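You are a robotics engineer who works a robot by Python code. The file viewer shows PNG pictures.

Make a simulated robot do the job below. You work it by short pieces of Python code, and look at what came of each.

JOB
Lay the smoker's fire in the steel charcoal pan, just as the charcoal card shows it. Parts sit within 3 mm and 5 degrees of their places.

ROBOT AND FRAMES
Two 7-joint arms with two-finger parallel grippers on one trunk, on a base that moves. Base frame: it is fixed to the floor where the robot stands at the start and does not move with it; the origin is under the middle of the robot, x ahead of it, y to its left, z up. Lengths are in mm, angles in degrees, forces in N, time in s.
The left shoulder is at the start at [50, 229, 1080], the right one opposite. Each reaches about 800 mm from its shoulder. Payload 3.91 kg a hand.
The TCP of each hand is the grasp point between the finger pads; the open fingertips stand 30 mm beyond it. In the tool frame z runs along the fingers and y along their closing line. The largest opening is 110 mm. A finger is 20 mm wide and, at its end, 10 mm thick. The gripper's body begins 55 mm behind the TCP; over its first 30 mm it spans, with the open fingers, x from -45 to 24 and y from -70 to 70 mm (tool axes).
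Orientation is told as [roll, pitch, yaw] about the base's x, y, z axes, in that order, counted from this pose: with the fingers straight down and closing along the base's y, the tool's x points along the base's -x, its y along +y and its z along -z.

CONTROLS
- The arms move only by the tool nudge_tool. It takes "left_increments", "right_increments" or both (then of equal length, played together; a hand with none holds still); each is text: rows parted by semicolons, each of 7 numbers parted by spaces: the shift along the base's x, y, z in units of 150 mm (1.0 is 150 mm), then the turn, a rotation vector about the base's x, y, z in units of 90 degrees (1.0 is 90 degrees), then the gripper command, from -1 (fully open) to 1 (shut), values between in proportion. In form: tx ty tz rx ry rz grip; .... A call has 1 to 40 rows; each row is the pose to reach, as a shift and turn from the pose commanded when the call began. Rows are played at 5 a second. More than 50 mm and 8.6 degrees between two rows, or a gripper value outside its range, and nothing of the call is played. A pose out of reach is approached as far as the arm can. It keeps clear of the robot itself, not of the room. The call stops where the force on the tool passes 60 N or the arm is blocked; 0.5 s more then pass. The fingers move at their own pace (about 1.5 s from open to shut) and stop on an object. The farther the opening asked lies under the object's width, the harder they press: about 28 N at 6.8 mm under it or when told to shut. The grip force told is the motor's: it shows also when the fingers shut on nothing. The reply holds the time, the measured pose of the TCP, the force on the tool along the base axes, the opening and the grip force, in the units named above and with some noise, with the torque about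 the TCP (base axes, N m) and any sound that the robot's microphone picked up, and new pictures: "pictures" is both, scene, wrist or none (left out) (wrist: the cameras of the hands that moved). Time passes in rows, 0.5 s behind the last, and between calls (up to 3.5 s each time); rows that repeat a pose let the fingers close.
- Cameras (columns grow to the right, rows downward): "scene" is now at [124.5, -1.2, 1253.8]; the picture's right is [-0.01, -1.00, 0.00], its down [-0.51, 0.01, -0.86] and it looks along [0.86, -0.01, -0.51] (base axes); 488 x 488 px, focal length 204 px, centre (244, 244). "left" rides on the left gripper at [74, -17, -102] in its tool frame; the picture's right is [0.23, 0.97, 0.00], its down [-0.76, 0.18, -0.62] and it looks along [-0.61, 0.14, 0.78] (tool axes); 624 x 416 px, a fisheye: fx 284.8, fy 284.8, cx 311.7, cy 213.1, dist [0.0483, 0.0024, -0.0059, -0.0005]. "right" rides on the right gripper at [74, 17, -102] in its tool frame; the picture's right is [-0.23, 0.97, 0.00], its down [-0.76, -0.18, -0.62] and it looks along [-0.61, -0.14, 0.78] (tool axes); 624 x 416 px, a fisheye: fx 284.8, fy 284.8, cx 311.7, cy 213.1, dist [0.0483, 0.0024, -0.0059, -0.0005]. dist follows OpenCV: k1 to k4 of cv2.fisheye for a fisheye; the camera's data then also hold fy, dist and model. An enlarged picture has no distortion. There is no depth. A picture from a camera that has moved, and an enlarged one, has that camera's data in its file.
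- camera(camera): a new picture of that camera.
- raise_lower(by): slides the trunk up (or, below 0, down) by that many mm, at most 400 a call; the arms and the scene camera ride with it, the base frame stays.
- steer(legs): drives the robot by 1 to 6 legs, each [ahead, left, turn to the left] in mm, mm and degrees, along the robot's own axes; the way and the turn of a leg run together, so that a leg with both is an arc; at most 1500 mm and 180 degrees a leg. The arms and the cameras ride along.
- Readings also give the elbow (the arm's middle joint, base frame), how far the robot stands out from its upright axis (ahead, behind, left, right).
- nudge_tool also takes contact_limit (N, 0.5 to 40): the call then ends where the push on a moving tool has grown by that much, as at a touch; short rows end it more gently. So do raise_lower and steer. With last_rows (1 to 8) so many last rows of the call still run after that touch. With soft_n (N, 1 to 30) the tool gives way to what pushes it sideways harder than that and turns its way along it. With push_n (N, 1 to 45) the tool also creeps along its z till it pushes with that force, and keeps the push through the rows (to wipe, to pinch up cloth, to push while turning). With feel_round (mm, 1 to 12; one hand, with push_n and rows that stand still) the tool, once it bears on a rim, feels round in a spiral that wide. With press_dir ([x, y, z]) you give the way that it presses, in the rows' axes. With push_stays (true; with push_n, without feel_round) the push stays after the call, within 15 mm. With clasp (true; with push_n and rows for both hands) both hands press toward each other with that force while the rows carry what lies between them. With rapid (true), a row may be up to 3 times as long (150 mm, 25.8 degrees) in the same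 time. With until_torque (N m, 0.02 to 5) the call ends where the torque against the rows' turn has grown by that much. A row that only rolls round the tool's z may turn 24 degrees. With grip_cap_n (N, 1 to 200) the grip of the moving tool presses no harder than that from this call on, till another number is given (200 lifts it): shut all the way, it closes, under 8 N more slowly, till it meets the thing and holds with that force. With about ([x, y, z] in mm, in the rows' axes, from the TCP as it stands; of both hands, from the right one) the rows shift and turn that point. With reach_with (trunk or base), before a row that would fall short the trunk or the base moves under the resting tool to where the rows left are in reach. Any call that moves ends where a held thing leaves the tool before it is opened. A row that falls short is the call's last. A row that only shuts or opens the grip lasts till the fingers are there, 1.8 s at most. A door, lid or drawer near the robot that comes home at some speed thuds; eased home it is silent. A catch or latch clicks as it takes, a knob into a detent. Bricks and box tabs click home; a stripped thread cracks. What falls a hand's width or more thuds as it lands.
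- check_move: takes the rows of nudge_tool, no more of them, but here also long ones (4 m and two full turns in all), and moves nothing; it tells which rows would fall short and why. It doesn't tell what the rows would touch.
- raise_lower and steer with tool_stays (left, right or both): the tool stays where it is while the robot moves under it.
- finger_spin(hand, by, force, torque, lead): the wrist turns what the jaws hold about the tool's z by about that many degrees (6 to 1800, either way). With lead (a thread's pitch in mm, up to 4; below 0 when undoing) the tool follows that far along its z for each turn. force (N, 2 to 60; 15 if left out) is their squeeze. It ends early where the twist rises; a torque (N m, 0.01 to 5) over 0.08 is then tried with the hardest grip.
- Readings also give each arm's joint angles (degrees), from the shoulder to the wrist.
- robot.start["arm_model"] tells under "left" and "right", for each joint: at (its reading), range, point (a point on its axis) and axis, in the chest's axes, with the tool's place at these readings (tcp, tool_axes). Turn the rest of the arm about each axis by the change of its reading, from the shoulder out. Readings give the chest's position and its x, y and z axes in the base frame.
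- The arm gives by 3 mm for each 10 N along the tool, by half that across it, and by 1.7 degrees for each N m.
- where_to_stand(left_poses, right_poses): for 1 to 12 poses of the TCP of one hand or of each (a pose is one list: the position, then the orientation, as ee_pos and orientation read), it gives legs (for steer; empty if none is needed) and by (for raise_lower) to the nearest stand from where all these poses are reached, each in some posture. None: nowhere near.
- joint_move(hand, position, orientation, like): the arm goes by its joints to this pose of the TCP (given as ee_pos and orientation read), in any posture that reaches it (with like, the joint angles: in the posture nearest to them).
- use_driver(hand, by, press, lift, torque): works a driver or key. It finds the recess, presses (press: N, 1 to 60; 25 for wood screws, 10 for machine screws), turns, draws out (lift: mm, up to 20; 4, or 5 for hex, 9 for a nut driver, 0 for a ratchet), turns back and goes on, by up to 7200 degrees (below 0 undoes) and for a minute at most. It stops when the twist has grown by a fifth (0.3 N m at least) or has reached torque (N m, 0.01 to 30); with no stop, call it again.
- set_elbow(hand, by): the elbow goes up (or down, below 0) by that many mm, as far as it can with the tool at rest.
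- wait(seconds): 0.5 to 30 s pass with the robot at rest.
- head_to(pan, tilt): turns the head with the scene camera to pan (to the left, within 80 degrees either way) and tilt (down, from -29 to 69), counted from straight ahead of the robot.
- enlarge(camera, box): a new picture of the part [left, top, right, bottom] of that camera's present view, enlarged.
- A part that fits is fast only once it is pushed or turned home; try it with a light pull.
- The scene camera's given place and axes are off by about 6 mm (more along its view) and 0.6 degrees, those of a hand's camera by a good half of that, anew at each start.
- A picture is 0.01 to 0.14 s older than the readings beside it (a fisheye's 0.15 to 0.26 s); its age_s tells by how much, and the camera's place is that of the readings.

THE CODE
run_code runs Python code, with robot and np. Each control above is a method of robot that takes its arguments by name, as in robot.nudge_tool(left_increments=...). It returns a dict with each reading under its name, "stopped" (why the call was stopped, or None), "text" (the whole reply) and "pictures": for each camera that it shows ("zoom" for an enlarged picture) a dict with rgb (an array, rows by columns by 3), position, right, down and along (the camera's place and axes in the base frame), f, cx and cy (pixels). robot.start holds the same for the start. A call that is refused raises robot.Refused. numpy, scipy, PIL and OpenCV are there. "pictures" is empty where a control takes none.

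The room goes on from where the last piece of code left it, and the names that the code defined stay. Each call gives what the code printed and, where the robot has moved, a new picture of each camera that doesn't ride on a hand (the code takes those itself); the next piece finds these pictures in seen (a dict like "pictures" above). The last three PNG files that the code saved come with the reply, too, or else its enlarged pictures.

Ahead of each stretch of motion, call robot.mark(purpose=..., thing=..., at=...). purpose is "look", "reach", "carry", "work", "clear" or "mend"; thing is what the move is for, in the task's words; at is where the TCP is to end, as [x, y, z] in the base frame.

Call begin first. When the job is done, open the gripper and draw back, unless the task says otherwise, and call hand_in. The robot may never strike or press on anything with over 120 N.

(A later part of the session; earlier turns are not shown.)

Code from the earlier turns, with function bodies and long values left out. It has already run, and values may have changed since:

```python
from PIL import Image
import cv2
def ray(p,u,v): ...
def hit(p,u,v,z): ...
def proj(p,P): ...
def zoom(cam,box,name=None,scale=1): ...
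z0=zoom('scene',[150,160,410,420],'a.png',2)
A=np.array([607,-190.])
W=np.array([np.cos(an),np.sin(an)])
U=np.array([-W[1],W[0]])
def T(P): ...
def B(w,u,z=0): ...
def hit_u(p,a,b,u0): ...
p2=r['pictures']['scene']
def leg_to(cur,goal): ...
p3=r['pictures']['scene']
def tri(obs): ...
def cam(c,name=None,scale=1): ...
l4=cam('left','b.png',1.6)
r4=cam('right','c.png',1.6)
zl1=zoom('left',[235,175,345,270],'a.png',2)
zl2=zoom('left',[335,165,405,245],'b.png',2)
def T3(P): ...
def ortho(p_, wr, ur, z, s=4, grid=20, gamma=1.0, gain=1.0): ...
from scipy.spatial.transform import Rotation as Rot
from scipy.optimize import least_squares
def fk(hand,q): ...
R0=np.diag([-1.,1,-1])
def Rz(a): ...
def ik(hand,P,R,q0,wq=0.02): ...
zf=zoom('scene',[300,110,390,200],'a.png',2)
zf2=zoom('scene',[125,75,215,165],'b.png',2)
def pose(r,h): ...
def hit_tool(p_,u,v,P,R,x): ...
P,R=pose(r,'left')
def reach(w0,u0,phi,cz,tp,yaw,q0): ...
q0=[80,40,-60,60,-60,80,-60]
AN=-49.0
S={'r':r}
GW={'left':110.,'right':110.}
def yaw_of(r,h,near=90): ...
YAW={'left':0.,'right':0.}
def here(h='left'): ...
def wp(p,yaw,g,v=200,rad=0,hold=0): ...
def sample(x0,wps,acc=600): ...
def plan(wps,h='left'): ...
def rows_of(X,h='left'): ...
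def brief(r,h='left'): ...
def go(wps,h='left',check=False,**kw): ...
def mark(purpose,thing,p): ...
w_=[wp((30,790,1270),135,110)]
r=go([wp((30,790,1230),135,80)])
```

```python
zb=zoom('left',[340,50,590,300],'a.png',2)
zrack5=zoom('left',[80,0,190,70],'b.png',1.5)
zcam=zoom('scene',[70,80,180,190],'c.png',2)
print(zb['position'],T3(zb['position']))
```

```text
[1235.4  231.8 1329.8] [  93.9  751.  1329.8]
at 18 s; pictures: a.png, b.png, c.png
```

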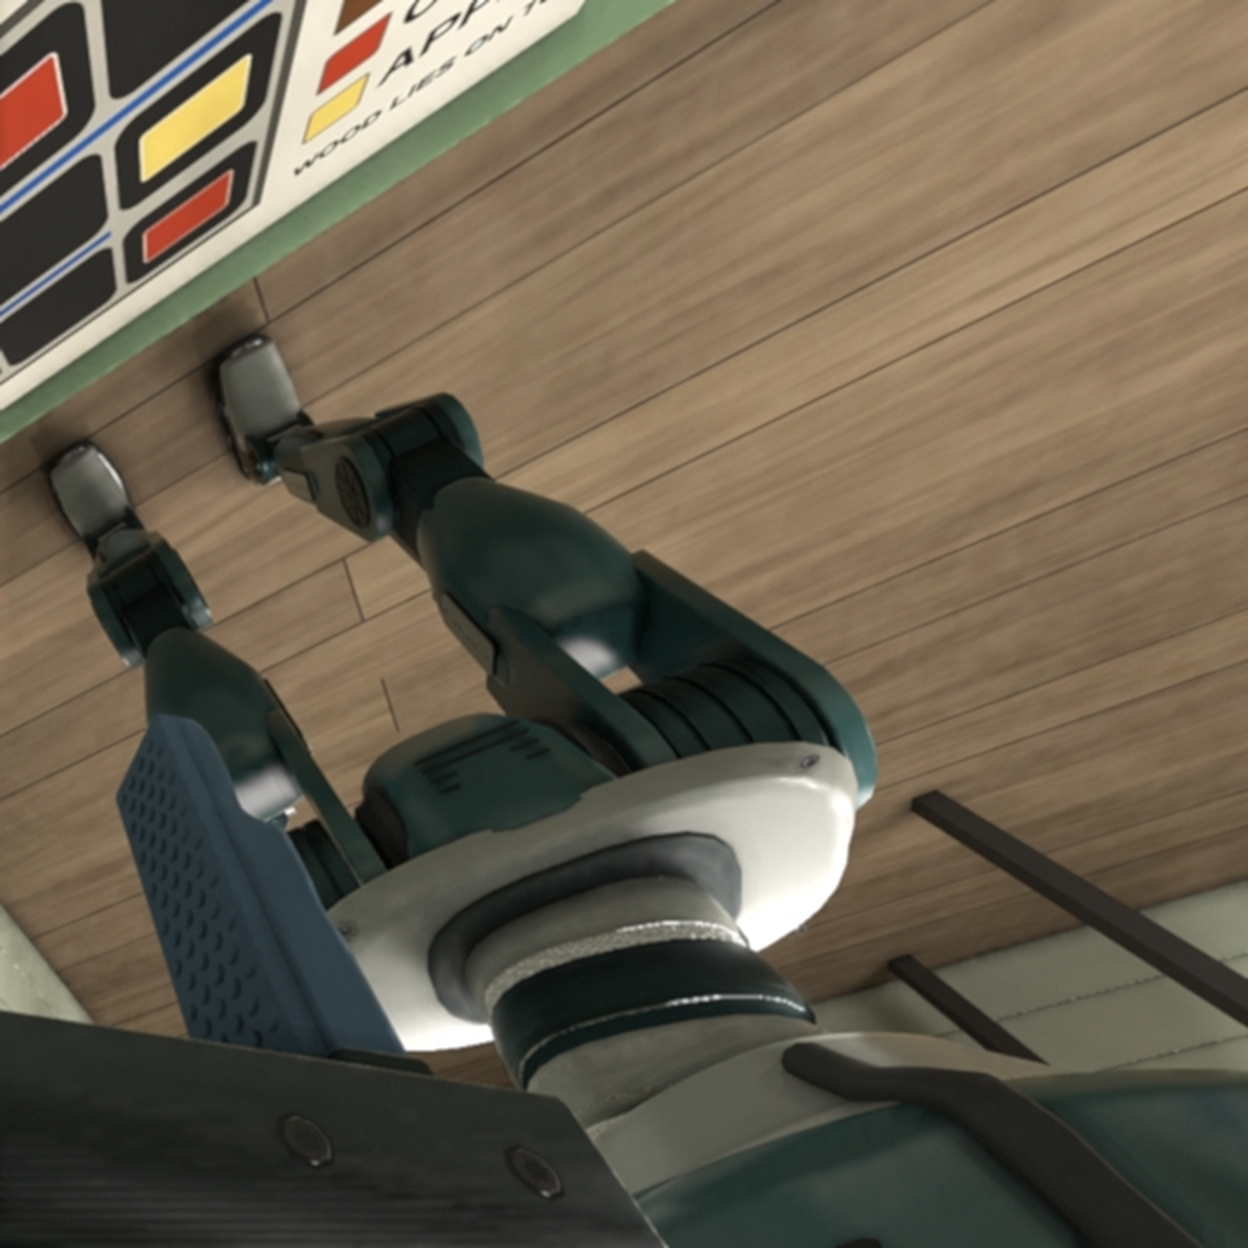

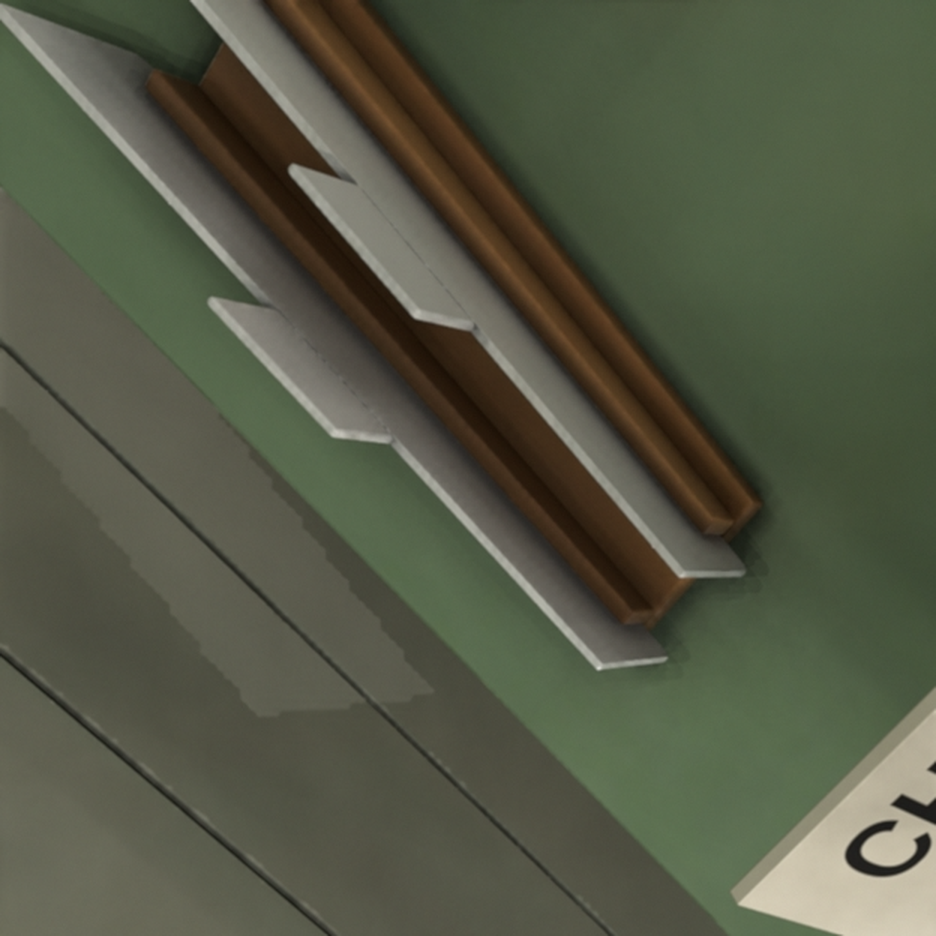

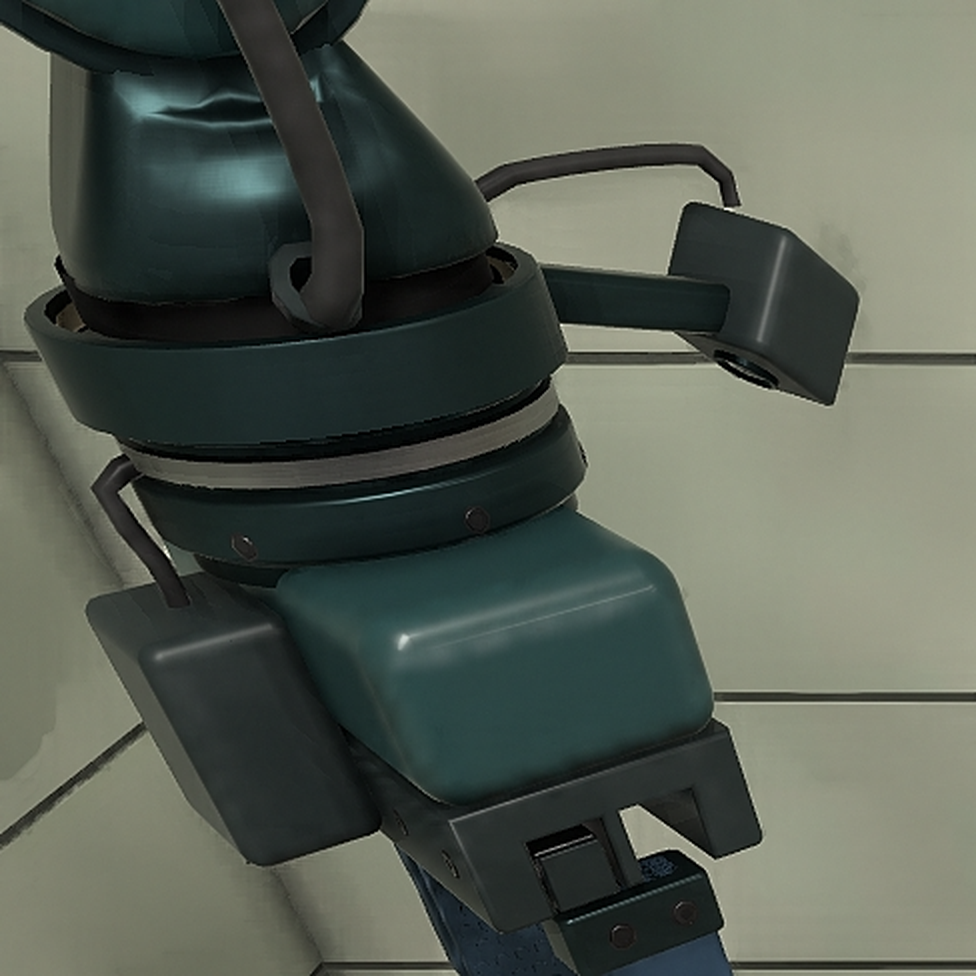

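```python
rr=S['r']; C=np.array(rr['chest position']); CA=np.array(rr['chest axes'])
def body(p_,u,v): return CA@(np.array(p_['position'])-[C[0],C[1],0]), CA@ray(p_,u,v)
def sym(a,b):
    o1,d1=body(zb,a[0]/2,a[1]/2); o2,d2=body(zb,b[0]/2,b[1]/2); m=np.array([1,-1,1]); o2=o2*m; d2=d2*m
    t=np.linalg.lstsq(np.c_[d1,-d2],o2-o1,rcond=None)[0]; return (o1+t[0]*d1+o2+t[1]*d2)/2, np.linalg.norm(o1+t[0]*d1-o2-t[1]*d2)
print('screws',sym((346,931),(810,762)))
print('toes',sym((85,445),(255,338)))
print('fork inner',sym((272,718),(497,610)))
print('knee',sym((158,535),(352,440)))
def onx(a,x): o,d=body(zb,a[0]/2,a[1]/2); return o+d*(x-o[0])/d[0]
for a in ((875,770),(835,675),(641,552),(855,830),(760,950),(470,420),(560,505)):
    print(a,onx(a,0),onx(a,50),onx(a,90))
def ony(a,y): o,d=body(zb,a[0]/2,a[1]/2); return o+d*(y-o[1])/d[1]
print('mid',ony((540,815),0),ony((470,760),0))
# back wall: floor line and plank lines
print(T3(hit(p3,400/2,600/2,0)),T3(hit(z0,280/2,355/2,0)),T3(hit(z0,960/2,825/2,0)),T3(hit(p2,451/2,405/2,0)),T3(hit(p2,880/2,697/2,0)))
```

```text
screws (array([ 44.1, 118.2, 974.2]), np.float64(0.4488466099182251))
toes (array([146. , 110.5, 202.2]), np.float64(1.708808898269603))
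fork inner (array([ 39.1,  86.5, 740.9]), np.float64(2.653658296574187))
knee (array([114.1,  93.5, 497.3]), np.float64(11.317230171075233))
(875, 770) [   0.  -159.8  959.6] [  50.  -128.5  997. ] [  90.  -103.5 1027. ]
(835, 675) [   0.  -194.6  886. ] [  50.  -159.8  930.9] [  90.  -132.   966.7]
(641, 552) [  -0.  -205.5  698.2] [  50.  -169.6  762. ] [  90.  -140.9  813.1]
(855, 830) [  -0.  -128.1  990.9] [  50.  -100.  1025.2] [  90.   -77.6 1052.6]
(760, 950) [   0.   -52.8 1039.5] [  50.   -32.4 1068.9] [  90.   -16.  1092.3]
(470, 420) [   0.  -245.1  365.6] [  50.  -205.2  463.1] [  90.  -173.3  541. ]
(560, 505) [   0.  -208.7  589.6] [  50.  -172.5  664.4] [  90.  -143.6  724.2]
mid [ 64.3   0.  960.6] [ 43.    0.  878.1]
[416.6 896.6   0. ] [ 632.1 1306.5    0. ] [ 626.1 -404.4    0. ] [ 610.5 1292.4    0. ] [ 630.9 -675.3    0. ]
at 18 s; pictures: none, as the robot has not moved
```

```python
print([T3(hit(zb,a/2,b/2,826)) for a,b in ((0,440),(300,245),(675,0))])
print([T3(hit(r4,a/1.6,b/1.6,826)) for a,b in ((202,183),(520,72),(700,42))])
print([T3(hit(l4,a/1.6,b/1.6,826)) for a,b in ((290,43),(500,67),(712,135))])
print([T3(hit(p3,a/2,b/2,826)) for a,b in ((240,580),(480,579),(800,576))])
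g=B(-235,561); cur=S['r']['robot x, y, heading']
leg=leg_to(cur,[g[0],g[1],AN-50]); print(leg)
```

```text
[array([-34.3, 773.6, 826. ]), array([-33.9, 603.4, 826. ]), array([-33.1, 440.6, 826. ])]
[array([-29.3,  -2.8, 826. ]), array([-35.8, 464.8, 826. ]), array([-39.5, 689.3, 826. ])]
[array([-33.8, 482. , 826. ]), array([-43.8, 761.2, 826. ]), array([ -40.3, 1068.6,  826. ])]
[array([-28.7, 887.3, 826. ]), array([-28. , 611.5, 826. ]), array([-24.7, 240.6, 826. ])]
[175.94161068382715, 34.39263918669832, -49.70000000000001]
at 18 s; pictures: none, as the robot has not moved
```

```python
g=B(-241,561); leg=leg_to(cur,[g[0],g[1],AN-50])
mark('reach','briquettes and charcoal pan (stand)',(180,352,1230))
r=robot.steer(legs=[leg]); S['r']=r; YAW['left']=85; YAW['right']=-50; brief(r); print(r['robot x, y, heading'],r['stands out'])
l6=cam('left','a.png',1.6)
```

```text
t 25.1 stop stopped in leg 1: the robot was blocked (the scanner: something stands in the base's way); the commanded pose is now the measured one | tcp [ 180.4  494.8 1228.7] ori [  0.2   0.  100. ] F [0.4, 0.0, -0.8] grip 79.6 0.2 | elb [ 158.8  795.9 1435.1] q [130.8, 41.5, -117.0, 103.9, -60.6, 85.6, 8.9] chest [-280.2  588.2 1280.1]
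   {'stops so far': 1, 'stopped in leg 1': "the robot was blocked (the scanner: something stands in the base's way); the commanded pose is now the measured one"}
[865.1, 406.2, -84.2] [520.0, 295.0, 492.0, 486.0]
at 25 s; pictures: scene, a.png
```

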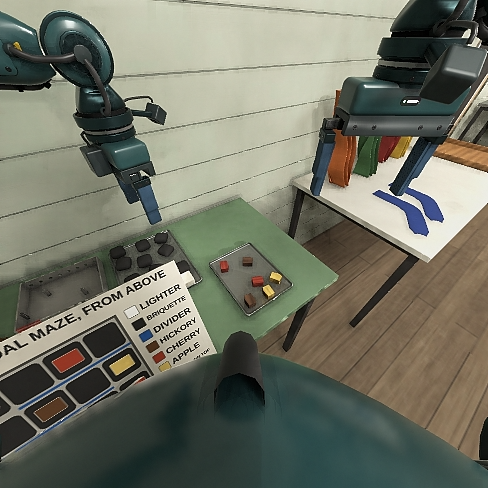

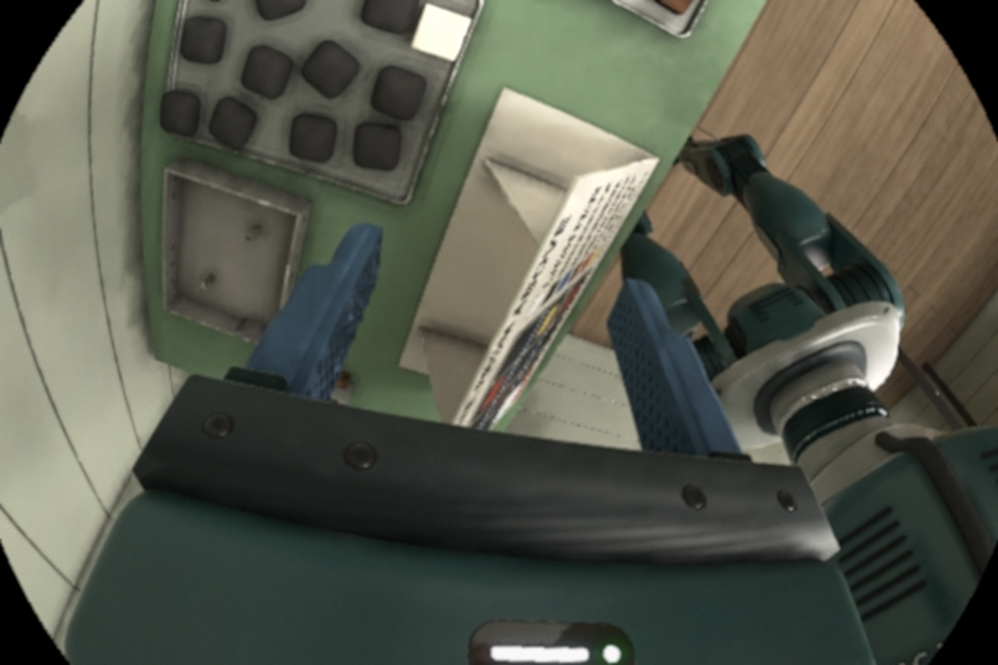

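```python
L6=dict(r=S['r'],pan=zoom('left',[95,95,205,215]),tray=zoom('left',[95,0,310,135]))
S6=dict(pan=zoom('scene',[10,245,110,345]),tray=zoom('scene',[100,215,200,315]),wood=zoom('scene',[205,232,295,322]))
def ws(poses):
    q=robot.where_to_stand(left_poses=[[*map(float,B(*p_)),0,0,float((y+AN+180)%360-180)] for p_,y in poses])
    if q['legs'] is None: return None
    x,y,h=S['r']['robot x, y, heading']
    for a,l,t in q['legs']:
        th=np.radians(t); V=np.eye(2) if abs(th)<1e-9 else np.array([[np.sin(th),-(1-np.cos(th))],[1-np.cos(th),np.sin(th)]])/th
        d=Rz(h)[:2,:2]@V@[a,l]; x+=d[0]; y+=d[1]; h+=t
    return q['legs'],q['by'],T(np.array([x,y])),round(h-AN,1)
for w in (380,420,460,500,540,580):
    for u in (500,700,880):
        print(w,u,ws([((w,u,872),90)]))
```

```text
380 500 ([[75.0, -75.0, 0.0]], -200.0, array([-263.,  481.]), -35.2)
380 700 ([], -200.0, array([-281.,  586.]), -35.2)
380 880 ([[0.0, 75.0, 0.0]], -100.0, array([-237.,  647.]), -35.2)
420 500 ([[75.0, -75.0, 0.0], [0.0, 0.0, -15.0]], -200.0, array([-263.,  481.]), -50.2)
420 700 ([[0.0, 0.0, -15.0]], -200.0, array([-281.,  586.]), -50.2)
420 880 ([[0.0, 75.0, 0.0]], -200.0, array([-237.,  647.]), -35.2)
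460 500 ([[75.0, -75.0, 0.0], [0.0, 0.0, -30.0]], -200.0, array([-263.,  481.]), -65.2)
460 700 ([[0.0, 0.0, -30.0]], -200.0, array([-281.,  586.]), -65.2)
460 880 ([[-75.0, 150.0, 0.0], [0.0, 0.0, -30.0]], -200.0, array([-255.,  752.]), -65.2)
500 500 ([[150.0, -150.0, 0.0], [0.0, 0.0, -30.0]], -200.0, array([-245.,  377.]), -65.2)
500 700 ([[0.0, 0.0, -30.0]], -200.0, array([-281.,  586.]), -65.2)
500 880 ([[-75.0, 150.0, 0.0], [0.0, 0.0, -30.0]], -200.0, array([-255.,  752.]), -65.2)
540 500 ([[150.0, -150.0, 0.0], [0.0, 0.0, -30.0]], -200.0, array([-245.,  377.]), -65.2)
540 700 ([[-75.0, 150.0, 0.0], [0.0, 0.0, -30.0]], -200.0, array([-255.,  752.]), -65.2)
540 880 ([[-75.0, 150.0, 0.0], [0.0, 0.0, -30.0]], -200.0, array([-255.,  752.]), -65.2)
580 500 None
580 700 None
580 880 None
at 25 s; pictures: scene, 054_zoom.png, 055_zoom.png, 056_zoom.png
```

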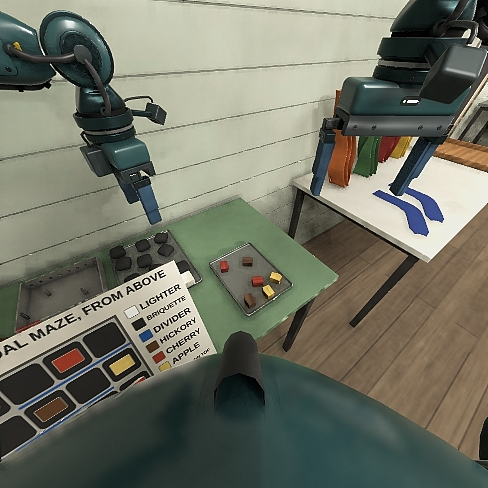

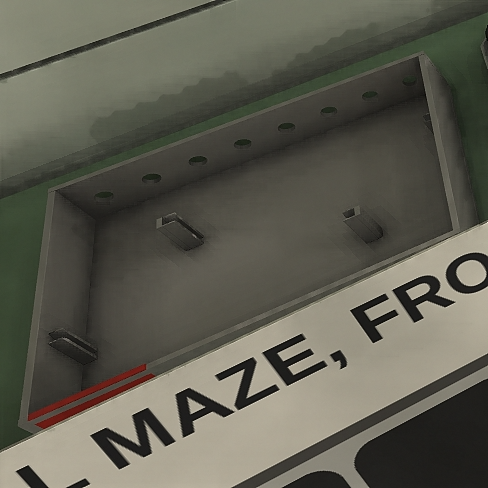

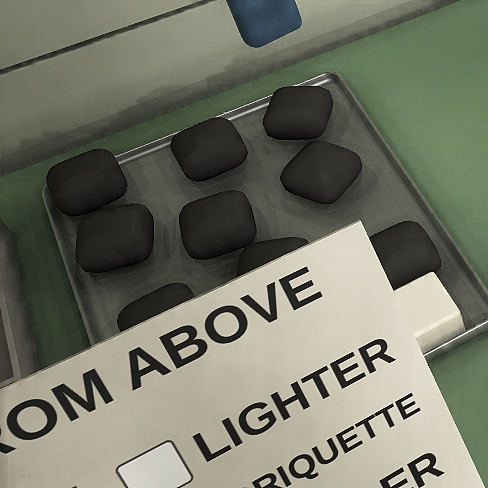

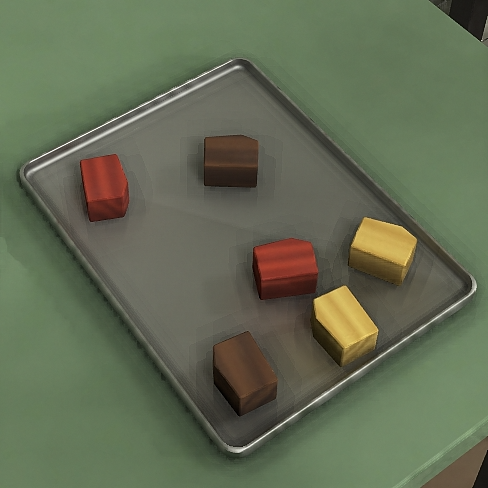

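```python
cur=S['r']['robot x, y, heading']
g1=B(-282,640); g2=B(-247,640)
legs=[leg_to(cur,[g1[0],g1[1],AN-65]),leg_to([g1[0],g1[1],AN-65],[g2[0],g2[1],AN-65])]; print(legs)
mark('reach','briquettes and charcoal pan (stand)',(180,495,1229))
r=robot.steer(legs=legs,tool_stays='left'); S['r']=r; YAW['left']=100; YAW['right']=-65; brief(r); print(r['robot x, y, heading'],T(np.array(r['robot x, y, heading'])),r['stands out'])
l7=cam('left','a.png',1.6)
```

```text
[[-42.8390079717671, 34.01158997862925, -29.799999999999997], [14.791639160924467, 31.720772546282806, 0.0]]
t 31.6 stop stopped in leg 2: the robot was blocked (the scanner: something stands in the base's way); the commanded pose is now the measured one | tcp [ 180.9  494.  1229.3] ori [  0.2   0.1 100. ] F [0.4, 0.5, -0.4] grip 79.6 0.1 | elb [ 237.4  777.5 1337.3] q [146.6, 79.4, -122.8, 120.6, -69.8, 104.8, 25.7] chest [-282.7  641.2 1280. ]
   {'stops so far': 2, 'stopped in leg 2': "the robot was blocked (the scanner: something stands in the base's way); the commanded pose is now the measured one"}
[905.8, 442.3, -113.7] [-281.  640.] [430.0, 295.0, 597.0, 486.0]
at 32 s; pictures: scene, a.png
```

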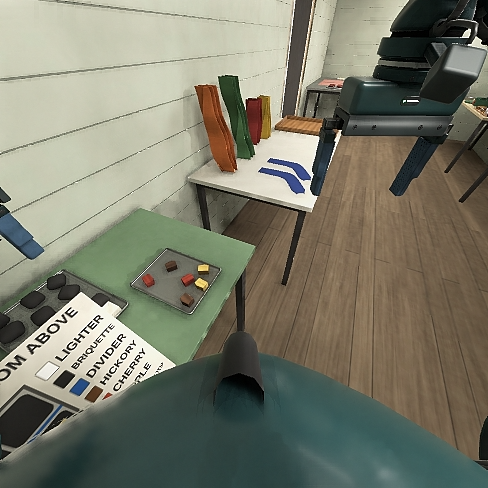

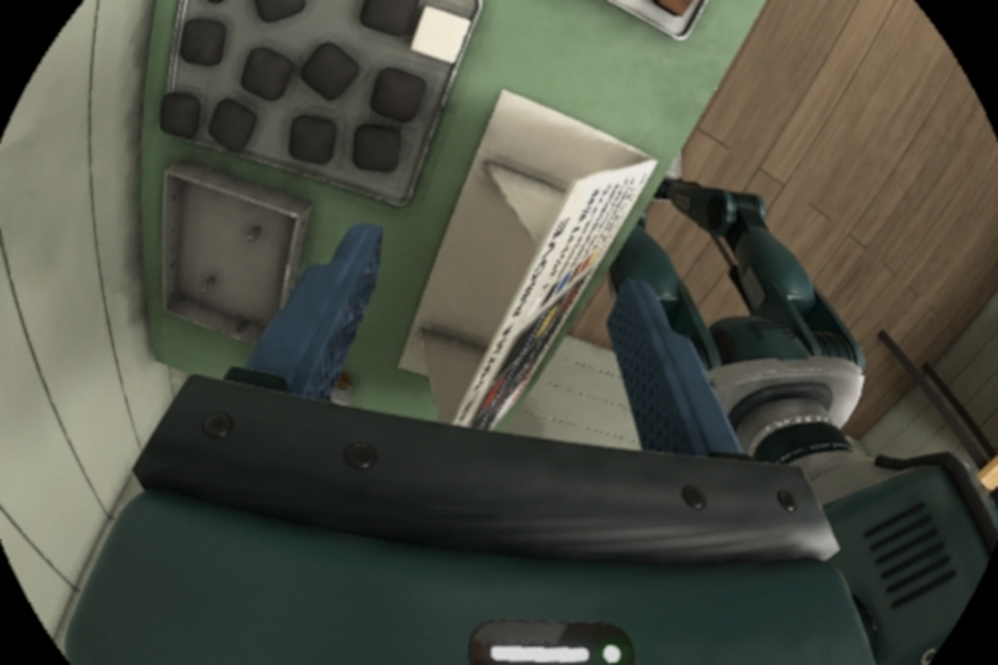

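```python
def show(z,name,scale=2,gamma=0.7):
    im=np.clip(255*(z['rgb']/255.)**gamma,0,255).astype(np.uint8)
    Image.fromarray(im).resize((int(im.shape[1]*scale),int(im.shape[0]*scale)),Image.LANCZOS).save(name)
show(L6['pan'],'a.png'); show(L6['tray'],'b.png'); show(S6['pan'],'c.png')
def Rtab(yaw,tilt=0): return Rz(yaw+AN)@R0@Rot.from_euler('y',tilt,degrees=True).as_matrix()
def chk(seq):
    P,R=pose(S['r'],'left'); rows=[]
    for p_,yaw,tilt in seq:
        rv=Rot.from_matrix(Rtab(yaw,tilt)@R.T).as_rotvec(degrees=True)/90
        rows.append(' '.join('%.4f'%v for v in np.r_[(B(*p_)-P)/150,rv,0]))
    return robot.check_move(left_increments='; '.join(rows))['text']
for tgt in (((493,774,870),90,0),((505,774,870),90,0),((493,882,870),90,0),((520,620,870),180,0),((520,620,870),180,15),((520,620,870),0,-15),((505,455,870),145,18),((500,828,870),180,15),((500,828,870),0,-15),((440,882,870),90,0),((305,1014,910),180,0),((85,205,865),90,0)):
    print(tgt,chk([((380,600,1050),tgt[1],tgt[2]),tgt]))
```

```text
((493, 774, 870), 90, 0) every row is in reach
((505, 774, 870), 90, 0) every row is in reach
((493, 882, 870), 90, 0) left hand would fall short: row 2 (row 2: joint 1, 3 at its end (1 is at the shoulder); short by 15.0 mm and 0.0 degrees; the last pose is in reach with the trunk moved by -50.0 mm; with reach_with the robot looks for a place from which the rows are in reach)
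((520, 620, 870), 180, 0) left hand would fall short: row 2 (row 2: the arm is stretched; short by 7.0 mm and 0.0 degrees; the last pose is in reach with the trunk moved by -50.0 mm; with reach_with the robot looks for a place from which the rows are in reach)
((520, 620, 870), 180, 15) every row is in reach
((520, 620, 870), 0, -15) every row is in reach
((505, 455, 870), 145, 18) every row is in reach
((500, 828, 870), 180, 15) every row is in reach
((500, 828, 870), 0, -15) every row is in reach
((440, 882, 870), 90, 0) every row is in reach
((305, 1014, 910), 180, 0) every row is in reach
((85, 205, 865), 90, 0) every row is in reach
at 32 s; pictures: scene, a.png, b.png, c.png
```

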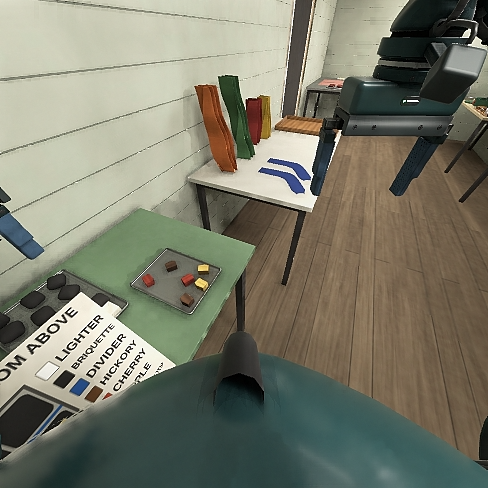

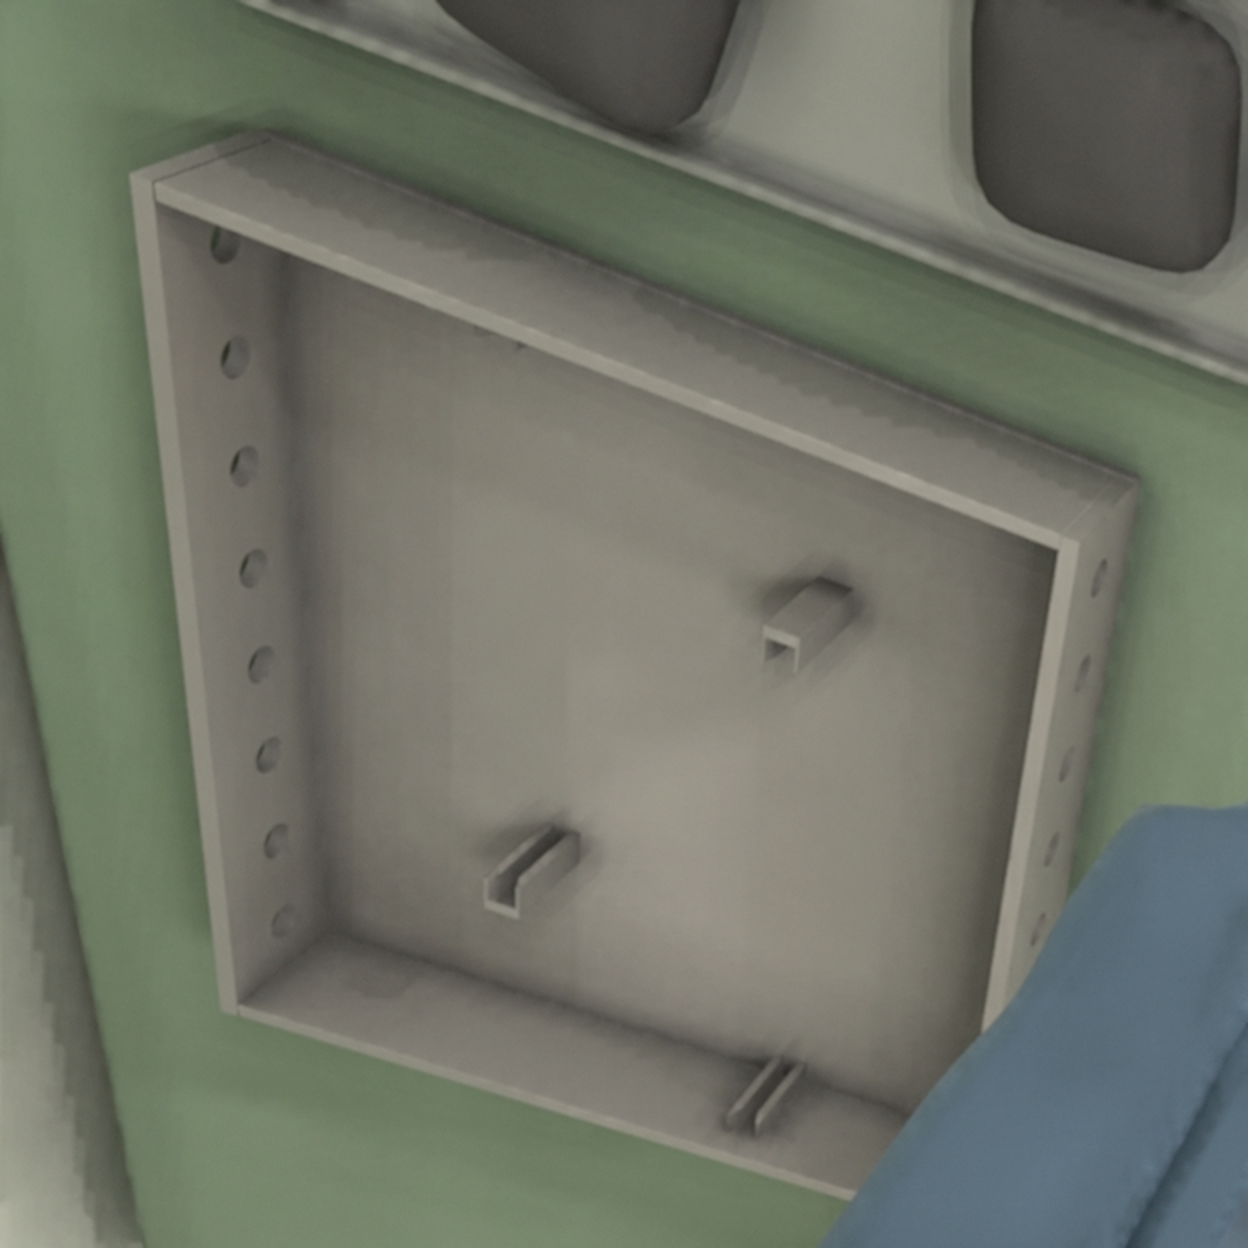

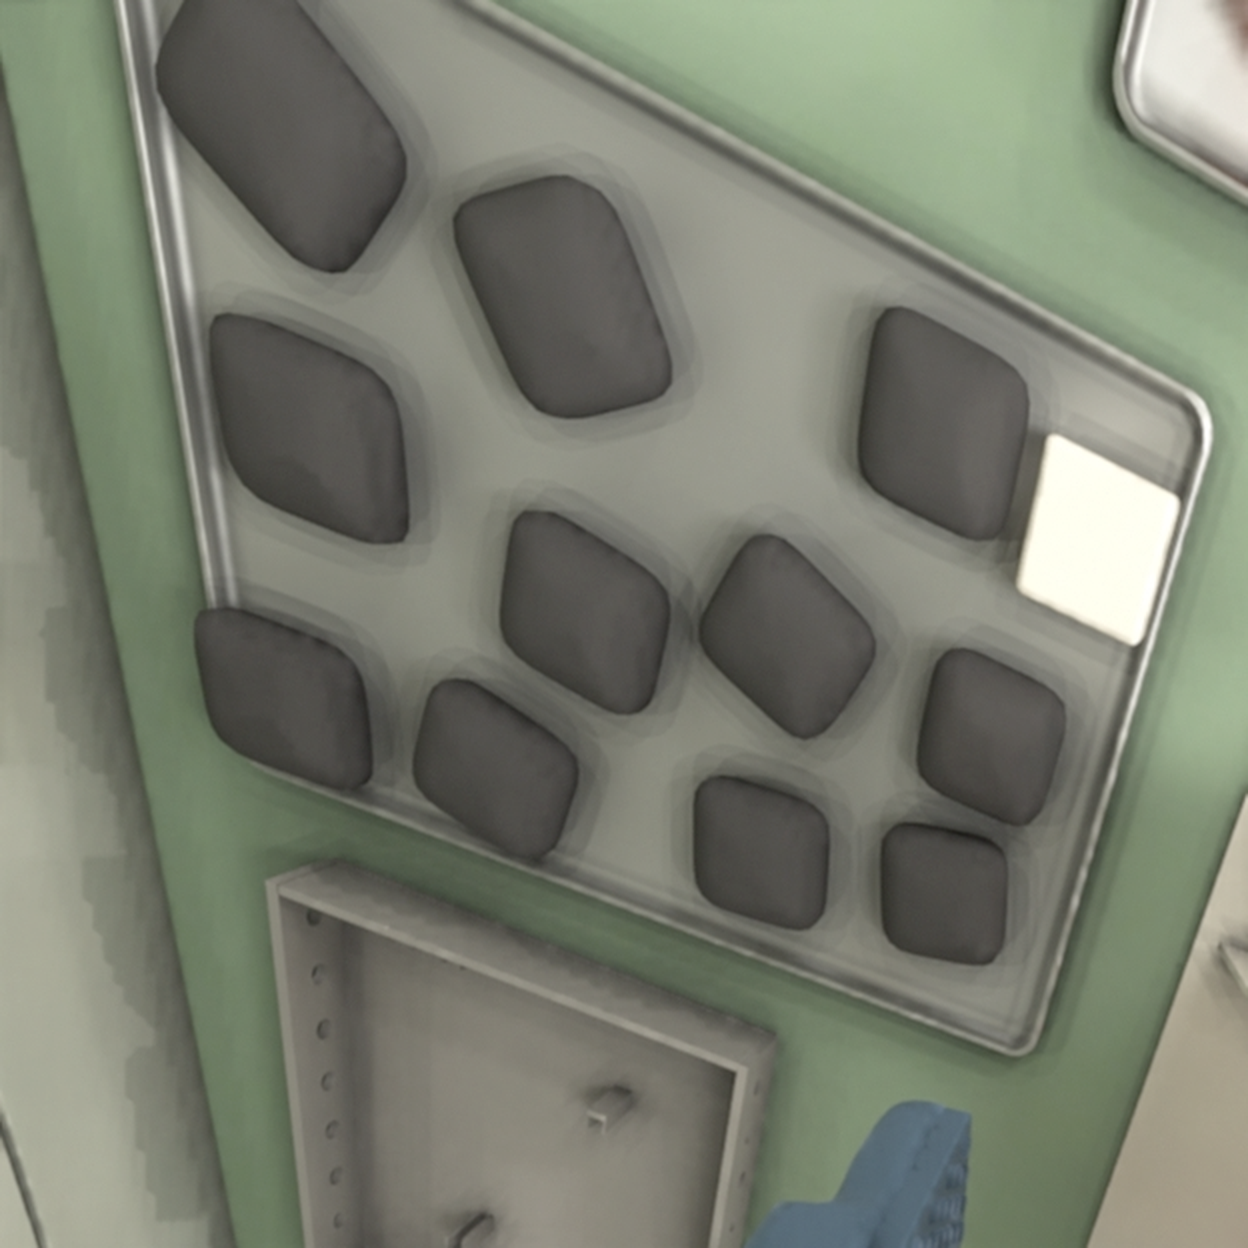

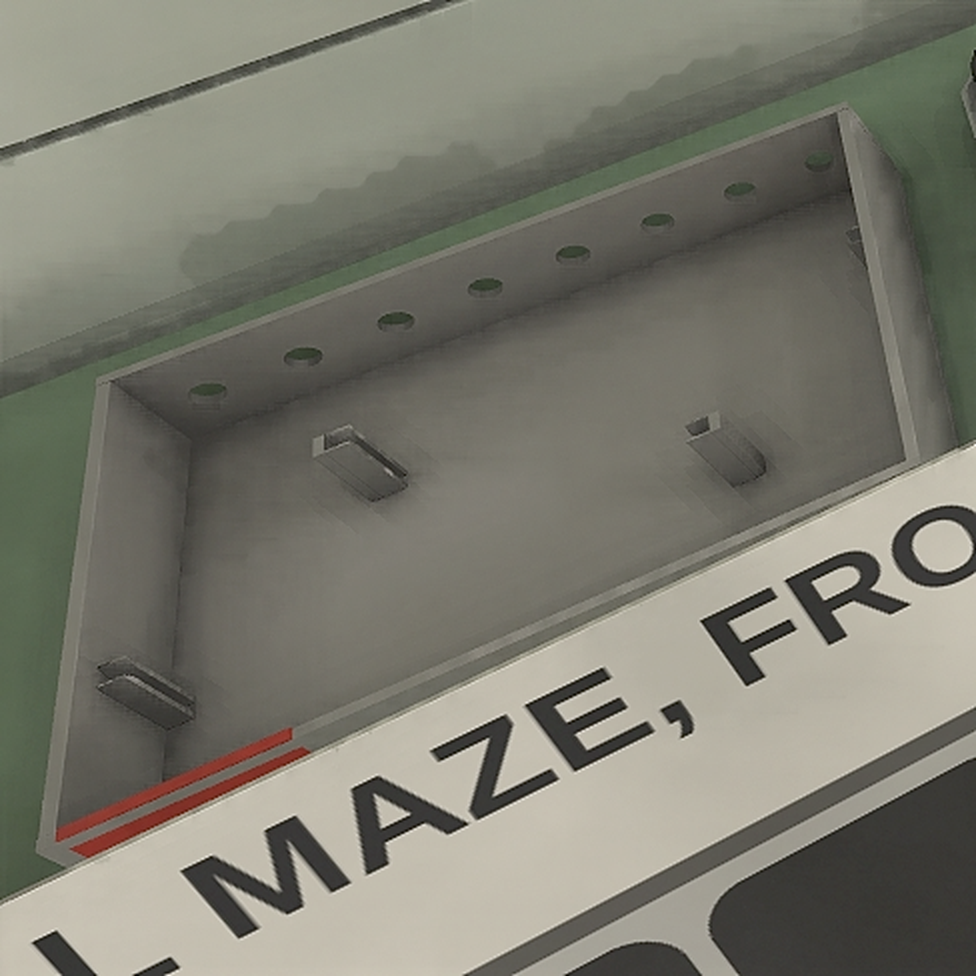

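```python
from scipy.ndimage import map_coordinates, gaussian_filter
CAL={'left':np.zeros(6),'scene':np.zeros(6),'right':np.zeros(6)}
def fix(p_,c):
    d=CAL[c] if isinstance(c,str) else c
    Rc=np.c_[p_['right'],p_['down'],p_['along']]; u_,_,v_=np.linalg.svd(Rc); Rc=u_@v_
    Rn=Rc@Rot.from_rotvec(d[3:],degrees=True).as_matrix(); q=dict(p_)
    q['position']=np.array(p_['position'])+Rc@d[:3]; q['right'],q['down'],q['along']=Rn.T; return q
def BT(X):
    X=np.atleast_2d(X); return np.c_[A[0]+X[:,0]*W[0]+X[:,1]*U[0],A[1]+X[:,0]*W[1]+X[:,1]*U[1],X[:,2]]
def gray(p_):
    if 'g' not in p_: p_['g']=gaussian_filter(np.log(p_['rgb'].astype(float)+12),(0.8,0.8,0))
    return p_['g']
# pan: cw,cu,yaw,half w outer,half u outer,rim z,wall
def pan_pts(pp,X):
    X=np.atleast_2d(np.array(X,float)); Y=X@Rz(pp[2]).T; Y[:,0]+=pp[0]; Y[:,1]+=pp[1]; return BT(Y)
def pan_edges(pp):
    E=[]
    for t in (0,pp[6]):
        a,b=pp[3]-t,pp[4]-t; c=[(-a,-b),(a,-b),(a,b),(-a,b)]
        for i in range(4):
            s_=np.linspace(.04,.96,24)[:,None]; P_=np.array(c[i])*(1-s_)+np.array(c[(i+1)%4])*s_
            E.append(np.c_[P_,np.full(24,pp[5])])
    return E
man=[(zl1,'left',[(-1,-1,0,188,340),(-1,1,0,1139,534),(1,1,0,934,1051),(1,-1,0,104,903),(-1,-1,1,201,356),(1,-1,1,122,895),(1,1,1,925,1042)]),
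     (L6['pan'],'left',[(1,-1,0,130,175),(-1,-1,0,1080,541),(1,1,0,222,1012),(1,-1,1,156,202),(-1,-1,1,1058,550),(1,1,1,238,1003)]),
     (S6['pan'],'scene',[(1,1,0,97,379),(1,-1,0,846,103),(1,1,1,110,381),(1,-1,1,836,112),(-1,-1,1,905,459),(-1,1,0,38,850)])]
def f(x):
    pp=x[:7]; out=[]
    for z_,c,pts in man:
        q=fix(z_,x[7:13] if c=='left' else x[13:19])
        for sw,su,inn,a,b in pts:
            out+=list((proj(q,pan_pts(pp,[sw*(pp[3]-inn*pp[6]),su*(pp[4]-inn*pp[6]),pp[5]]))[0]-[a/2,b/2])/0.8)
    return np.r_[out,x[7:10]/2.5,x[10:13]/0.25,x[13:16]/4.5,x[16:19]/0.4]
sol=least_squares(f,np.r_[438,800,0,94,113,866,4,np.zeros(12)])
np.set_printoptions(precision=2,suppress=True)
print(sol.x); print(np.sqrt(np.diag(np.linalg.inv(sol.jac.T@sol.jac)))); print(sol.fun)
f1=zoom('left',[195,125,275,205]); f2=zoom('left',[365,160,445,240]); FL7=dict(r=S['r'],a=f1,b=f2)
show(f1,'a.png',1.5); show(f2,'b.png',1.5)
```

```text
[439.19 798.33  -1.14  93.25 112.35 866.24   3.91   0.45   0.24   1.15
   0.07  -0.22  -0.21   1.66   1.01  -4.45  -0.37   0.04  -0.28]
[1.54 1.19 0.2  0.59 0.7  4.15 0.14 1.21 2.05 2.05 0.08 0.13 0.16 2.55
 2.87 2.7  0.16 0.17 0.17]
[-0.79 -0.3  -0.4   0.01  0.48 -0.05  0.67  0.69  0.64  0.43 -0.25  0.96
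 -0.26 -1.87  0.92 -1.05 -0.81  1.19  0.11 -0.75 -0.38 -0.88  0.21  0.74
 -0.09  1.05  0.05 -0.08 -0.07 -0.71  0.49  0.43 -0.2   0.39  0.42 -0.1
 -0.58  0.05  0.18  0.1   0.46  0.3  -0.87 -0.84  0.37  0.22 -0.99 -0.92
  0.09 -0.7 ]
at 32 s; pictures: a.png, b.png
```

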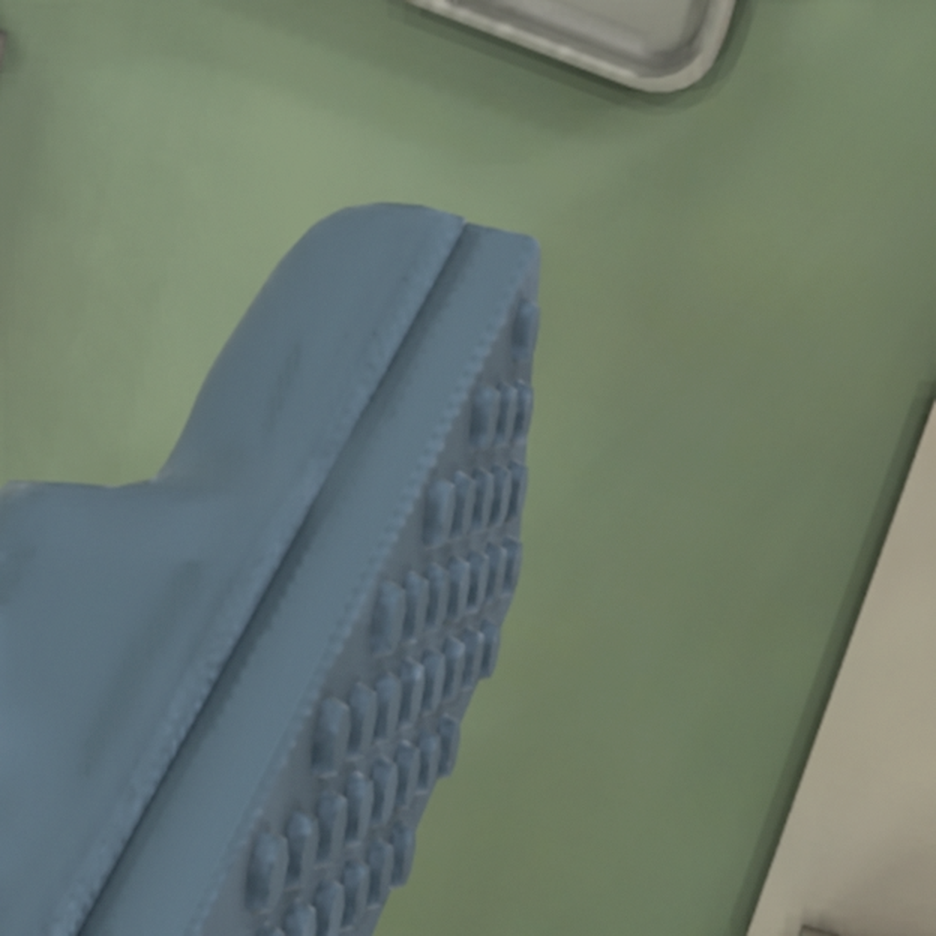

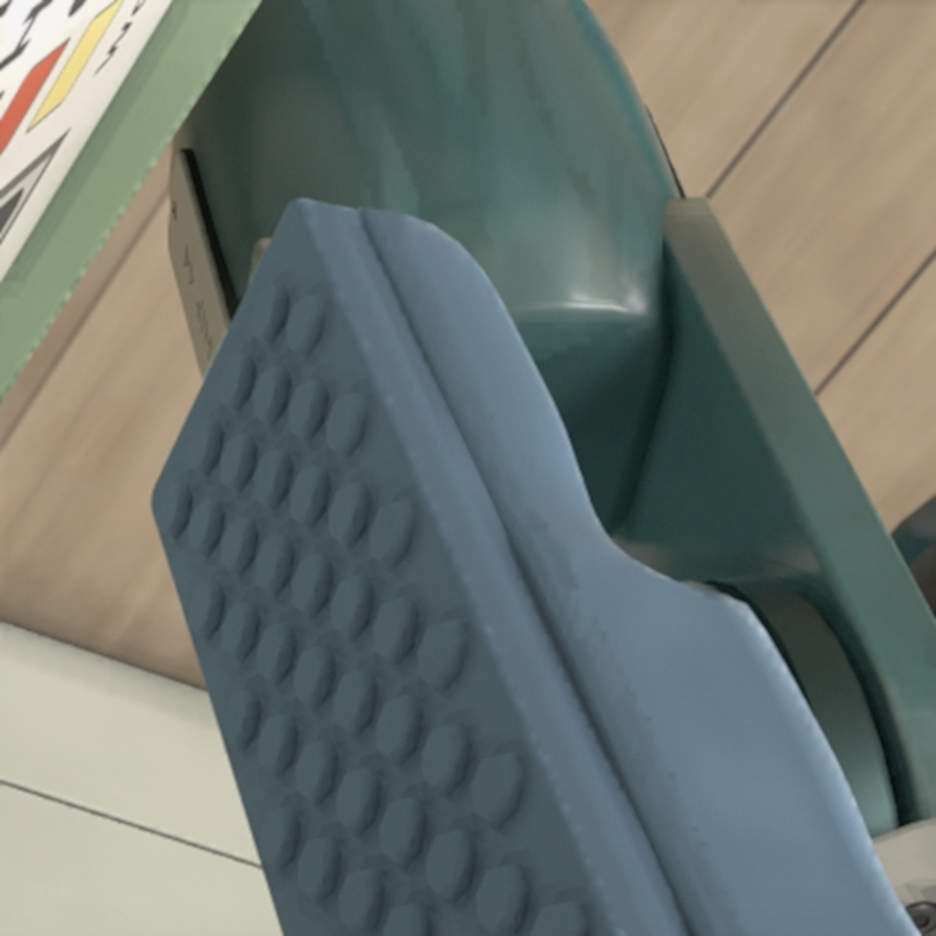

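```python
P,R=pose(FL7['r'],'left')
fing=[(f1,10,-1,540,237),(f1,-10,-1,515,592),(f2,10,1,298,198),(f2,-10,1,150,498)]
for z_,x,s_,a,b in fing: print(proj(z_,P+R@np.array([x,s_*39.8,30]))[0]*1.5,a,b)
def f2_(x):
    o=list(f(x[:19]))
    for z_,xx,s_,a,b in fing:
        o+=list((proj(fix(z_,x[7:13]),P+R@np.array([xx*x[20]/10,s_*(39.8+x[19]),30]))[0]-[a/1.5,b/1.5])/3.)
    return np.r_[o,(x[19]-0.5)/0.5,(x[20]-10)/0.4,(x[3]-94)/0.3,(x[4]-113)/0.3]
sol=least_squares(f2_,np.r_[sol.x[:19],0.5,10])
print(sol.x); print(np.sqrt(np.diag(np.linalg.inv(sol.jac.T@sol.jac)))); print(sol.fun)
```

```text
[520.23 171.81] 540 237
[495.1  542.74] 515 592
[244.24 126.52] 298 198
[100.48 443.33] 150 498
[440.63 799.66  -0.97  93.77 113.03 860.79   3.96  -1.83  -3.16   1.25
   0.01   0.04  -0.28   3.74   1.94  -3.39  -0.38  -0.04  -0.43   0.57
   9.65]
[0.53 0.67 0.12 0.18 0.2  1.5  0.14 0.2  0.2  1.11 0.06 0.06 0.1  1.71
 2.57 2.17 0.15 0.14 0.14 0.3  0.14]
[-0.5   0.35 -0.33 -0.15  0.37 -0.75  0.63  0.92  0.99  1.14 -0.2   1.14
 -0.4  -2.59  0.8  -1.21  0.    0.93 -0.41 -0.49 -0.37 -0.9   0.91  0.53
 -0.51  1.27 -0.13 -0.1  -0.04 -0.67  0.39  0.42 -0.22  0.48  0.56 -0.08
 -0.43 -0.01 -0.73 -1.26  0.5   0.02  0.17 -1.11  0.83  0.43 -0.75 -0.96
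 -0.11 -1.08  0.23 -0.62 -0.39 -0.34 -0.64  0.16  0.02  0.72  0.14 -0.88
 -0.77  0.1 ]
at 32 s; pictures: none, as the robot has not moved
```

```python
CAL['left']=sol.x[7:13].copy(); CAL['scene']=sol.x[13:19].copy(); PP=sol.x[:7].copy()
def sq_pts(sh):
    a,c,n,m=sh
    th=np.linspace(0,2*np.pi,73)[:-1]; ph=np.linspace(-np.pi/2,np.pi/2,21)
    r_=(abs(np.cos(th))**n+abs(np.sin(th))**n)**(-1/n); k=(abs(np.cos(ph))**m+abs(np.sin(ph))**m)**(-1/m)
    rr=k*np.cos(ph); zz=k*np.sin(ph)
    return np.stack([a*np.outer(rr,r_*np.cos(th)),a*np.outer(rr,r_*np.sin(th)),c*np.outer(zz,np.ones(72))],-1).reshape(-1,3)
def place_pts(M,x): return BT(M@Rz(x[3]).T+np.array(x[:3]))
DIRS=np.c_[np.cos(np.linspace(0,2*np.pi,2000)),np.sin(np.linspace(0,2*np.pi,2000))]
def hull_samples(q,N=72):
    h=cv2.convexHull(q.astype(np.float32))[:,0].astype(float); h=np.r_[h,h[:1]]
    s_=np.r_[0,np.cumsum(np.linalg.norm(np.diff(h,axis=0),axis=1))]; t=np.linspace(0,s_[-1],N,endpoint=False)
    I=lambda t:np.c_[np.interp(t%s_[-1],s_,h[:,0]),np.interp(t%s_[-1],s_,h[:,1])]
    p_=I(t); d=I(t+s_[-1]/100)-I(t-s_[-1]/100); n=np.c_[d[:,1],-d[:,0]]; n/=np.linalg.norm(n,axis=1)[:,None]
    n*=np.sign(((p_-p_.mean(0))*n).sum(1))[:,None]; return p_,n
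def find_edges(z_,p_,n,rng,sign=1,thr=0.03):
    g=gray(z_).mean(2); t=np.arange(-rng,rng+.01,0.25); X=p_[:,None]+n[:,None]*t[None,:,None]
    ok=(X.min((1,2))>1)&(X[...,0].max(1)<g.shape[1]-1)&(X[...,1].max(1)<g.shape[0]-1)
    v=map_coordinates(g,[X[...,1]-.5,X[...,0]-.5],order=1); d=np.gradient(v,0.25,axis=1); d=abs(d) if sign==0 else d*sign
    d=gaussian_filter(d,(0,2)); i=d.argmax(1); st=d.max(1); ok&=(st>thr)&(i>0)&(i<len(t)-1)
    return (p_+n*t[i][:,None])[ok],n[ok]
def sil_obs(z_,c,Pw,mm,sign=1,thr=0.03,keep=None):
    q=fix(z_,c); sc=q['f']/((Pw.mean(0)-q['position'])@q['along'])
    p_,n=hull_samples(proj(q,Pw))
    if keep is not None: k=keep(p_,n); p_,n=p_[k],n[k]
    if len(p_)==0: return p_,n,sc
    e,n=find_edges(z_,p_,n,max(2,mm*sc),sign,thr); return e,n,sc
def sil_res(q,Pw,e,n,sc): return ((e*n).sum(1)-(proj(q,Pw)@n.T).max(0))/sc
SH=np.array([25,15,5,3.]); ZT=824.
def fit_one(views,x0,M=None,free=(0,1,3),rng=(6,3,1.5,1.2),sign=1,keep=None,thr=0.03):
    M=sq_pts(SH) if M is None else M; x=np.array(x0,float); free=list(free)
    for mm in rng:
        ob=[(fix(z_,c),)+sil_obs(z_,c,place_pts(M,x),mm,sign,thr,keep) for z_,c in views]
        def g(y):
            xx=x.copy(); xx[free]=y; Pw=place_pts(M,xx); return np.concatenate([sil_res(q,Pw,e,n,sc) for q,e,n,sc in ob if len(e)]+[(y-x[free])*0.02])
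        s_=least_squares(g,x[free],loss='cauchy',f_scale=max(0.4,mm/4),diff_step=None); x[free]=s_.x
    return x,len(s_.fun)-len(free),np.median(abs(s_.fun))
def overlay(z_,c,objs,name,scale=2,gamma=.7,lines=()):
    im=np.clip(255*(z_['rgb']/255.)**gamma,0,255).astype(np.uint8); im=cv2.resize(im,None,fx=scale,fy=scale,interpolation=cv2.INTER_CUBIC); q=fix(z_,c)
    for Pw in objs:
        p_,n=hull_samples(proj(q,Pw),60)
        for a in p_: cv2.circle(im,(int(a[0]*scale),int(a[1]*scale)),1,(255,40,40),-1)
    for Pw in lines:
        for a in proj(q,Pw): cv2.circle(im,(int(a[0]*scale),int(a[1]*scale)),1,(255,255,0),-1)
    Image.fromarray(im).save(name)
tz=L6['tray']; q=fix(tz,'left')
cent=[(280,110),(310,428),(285,697),(563,295),(585,612),(495,768),(787,636),(762,852),(943,423),(991,735),(944,893)]
BR=[]
for a,b in cent:
    c=T3(hit(q,a/2,b/2,ZT+15)); best=None
    for y in (-30,0,30):
        o=fit_one([(tz,'left')],[*c,y])
        if best is None or o[2]/o[1]<best[2]/best[1]: best=o
    BR.append(best[0]); print(best)
overlay(tz,'left',[place_pts(sq_pts(SH),x) for x in BR],'a.png')
overlay(S6['tray'],'scene',[place_pts(sq_pts(SH),x) for x in BR],'b.png')
```

```text
(array([515.92, 454.54, 839.  , -30.23]), 57, np.float64(0.23005270936285444))
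(array([514.96, 529.53, 839.  ,   3.89]), 66, np.float64(0.22828616688573813))
(array([532.1 , 620.7 , 839.  ,   3.55]), 50, np.float64(0.12309478753582348))
(array([437.34, 461.93, 839.  , -54.17]), 40, np.float64(0.1485590657396384))
(array([428.09, 546.95, 839.  ,  -3.82]), 69, np.float64(0.3046357402621116))
(array([458.41, 614.76, 839.  , -13.18]), 58, np.float64(0.19865709540943333))
(array([358.61, 524.54, 839.  , -19.33]), 44, np.float64(0.22510599774672602))
(array([357.4 , 603.75, 839.  ,   9.99]), 70, np.float64(0.2266537464917484))
(array([319.25, 443.42, 839.  ,   5.51]), 28, np.float64(0.10207559754180577))
(array([281.  , 525.73, 839.  ,  -2.36]), 43, np.float64(0.23043605512283039))
(array([284.36, 589.22, 839.  ,  14.92]), 51, np.float64(0.2398075705857543))
at 32 s; pictures: a.png, b.png
```

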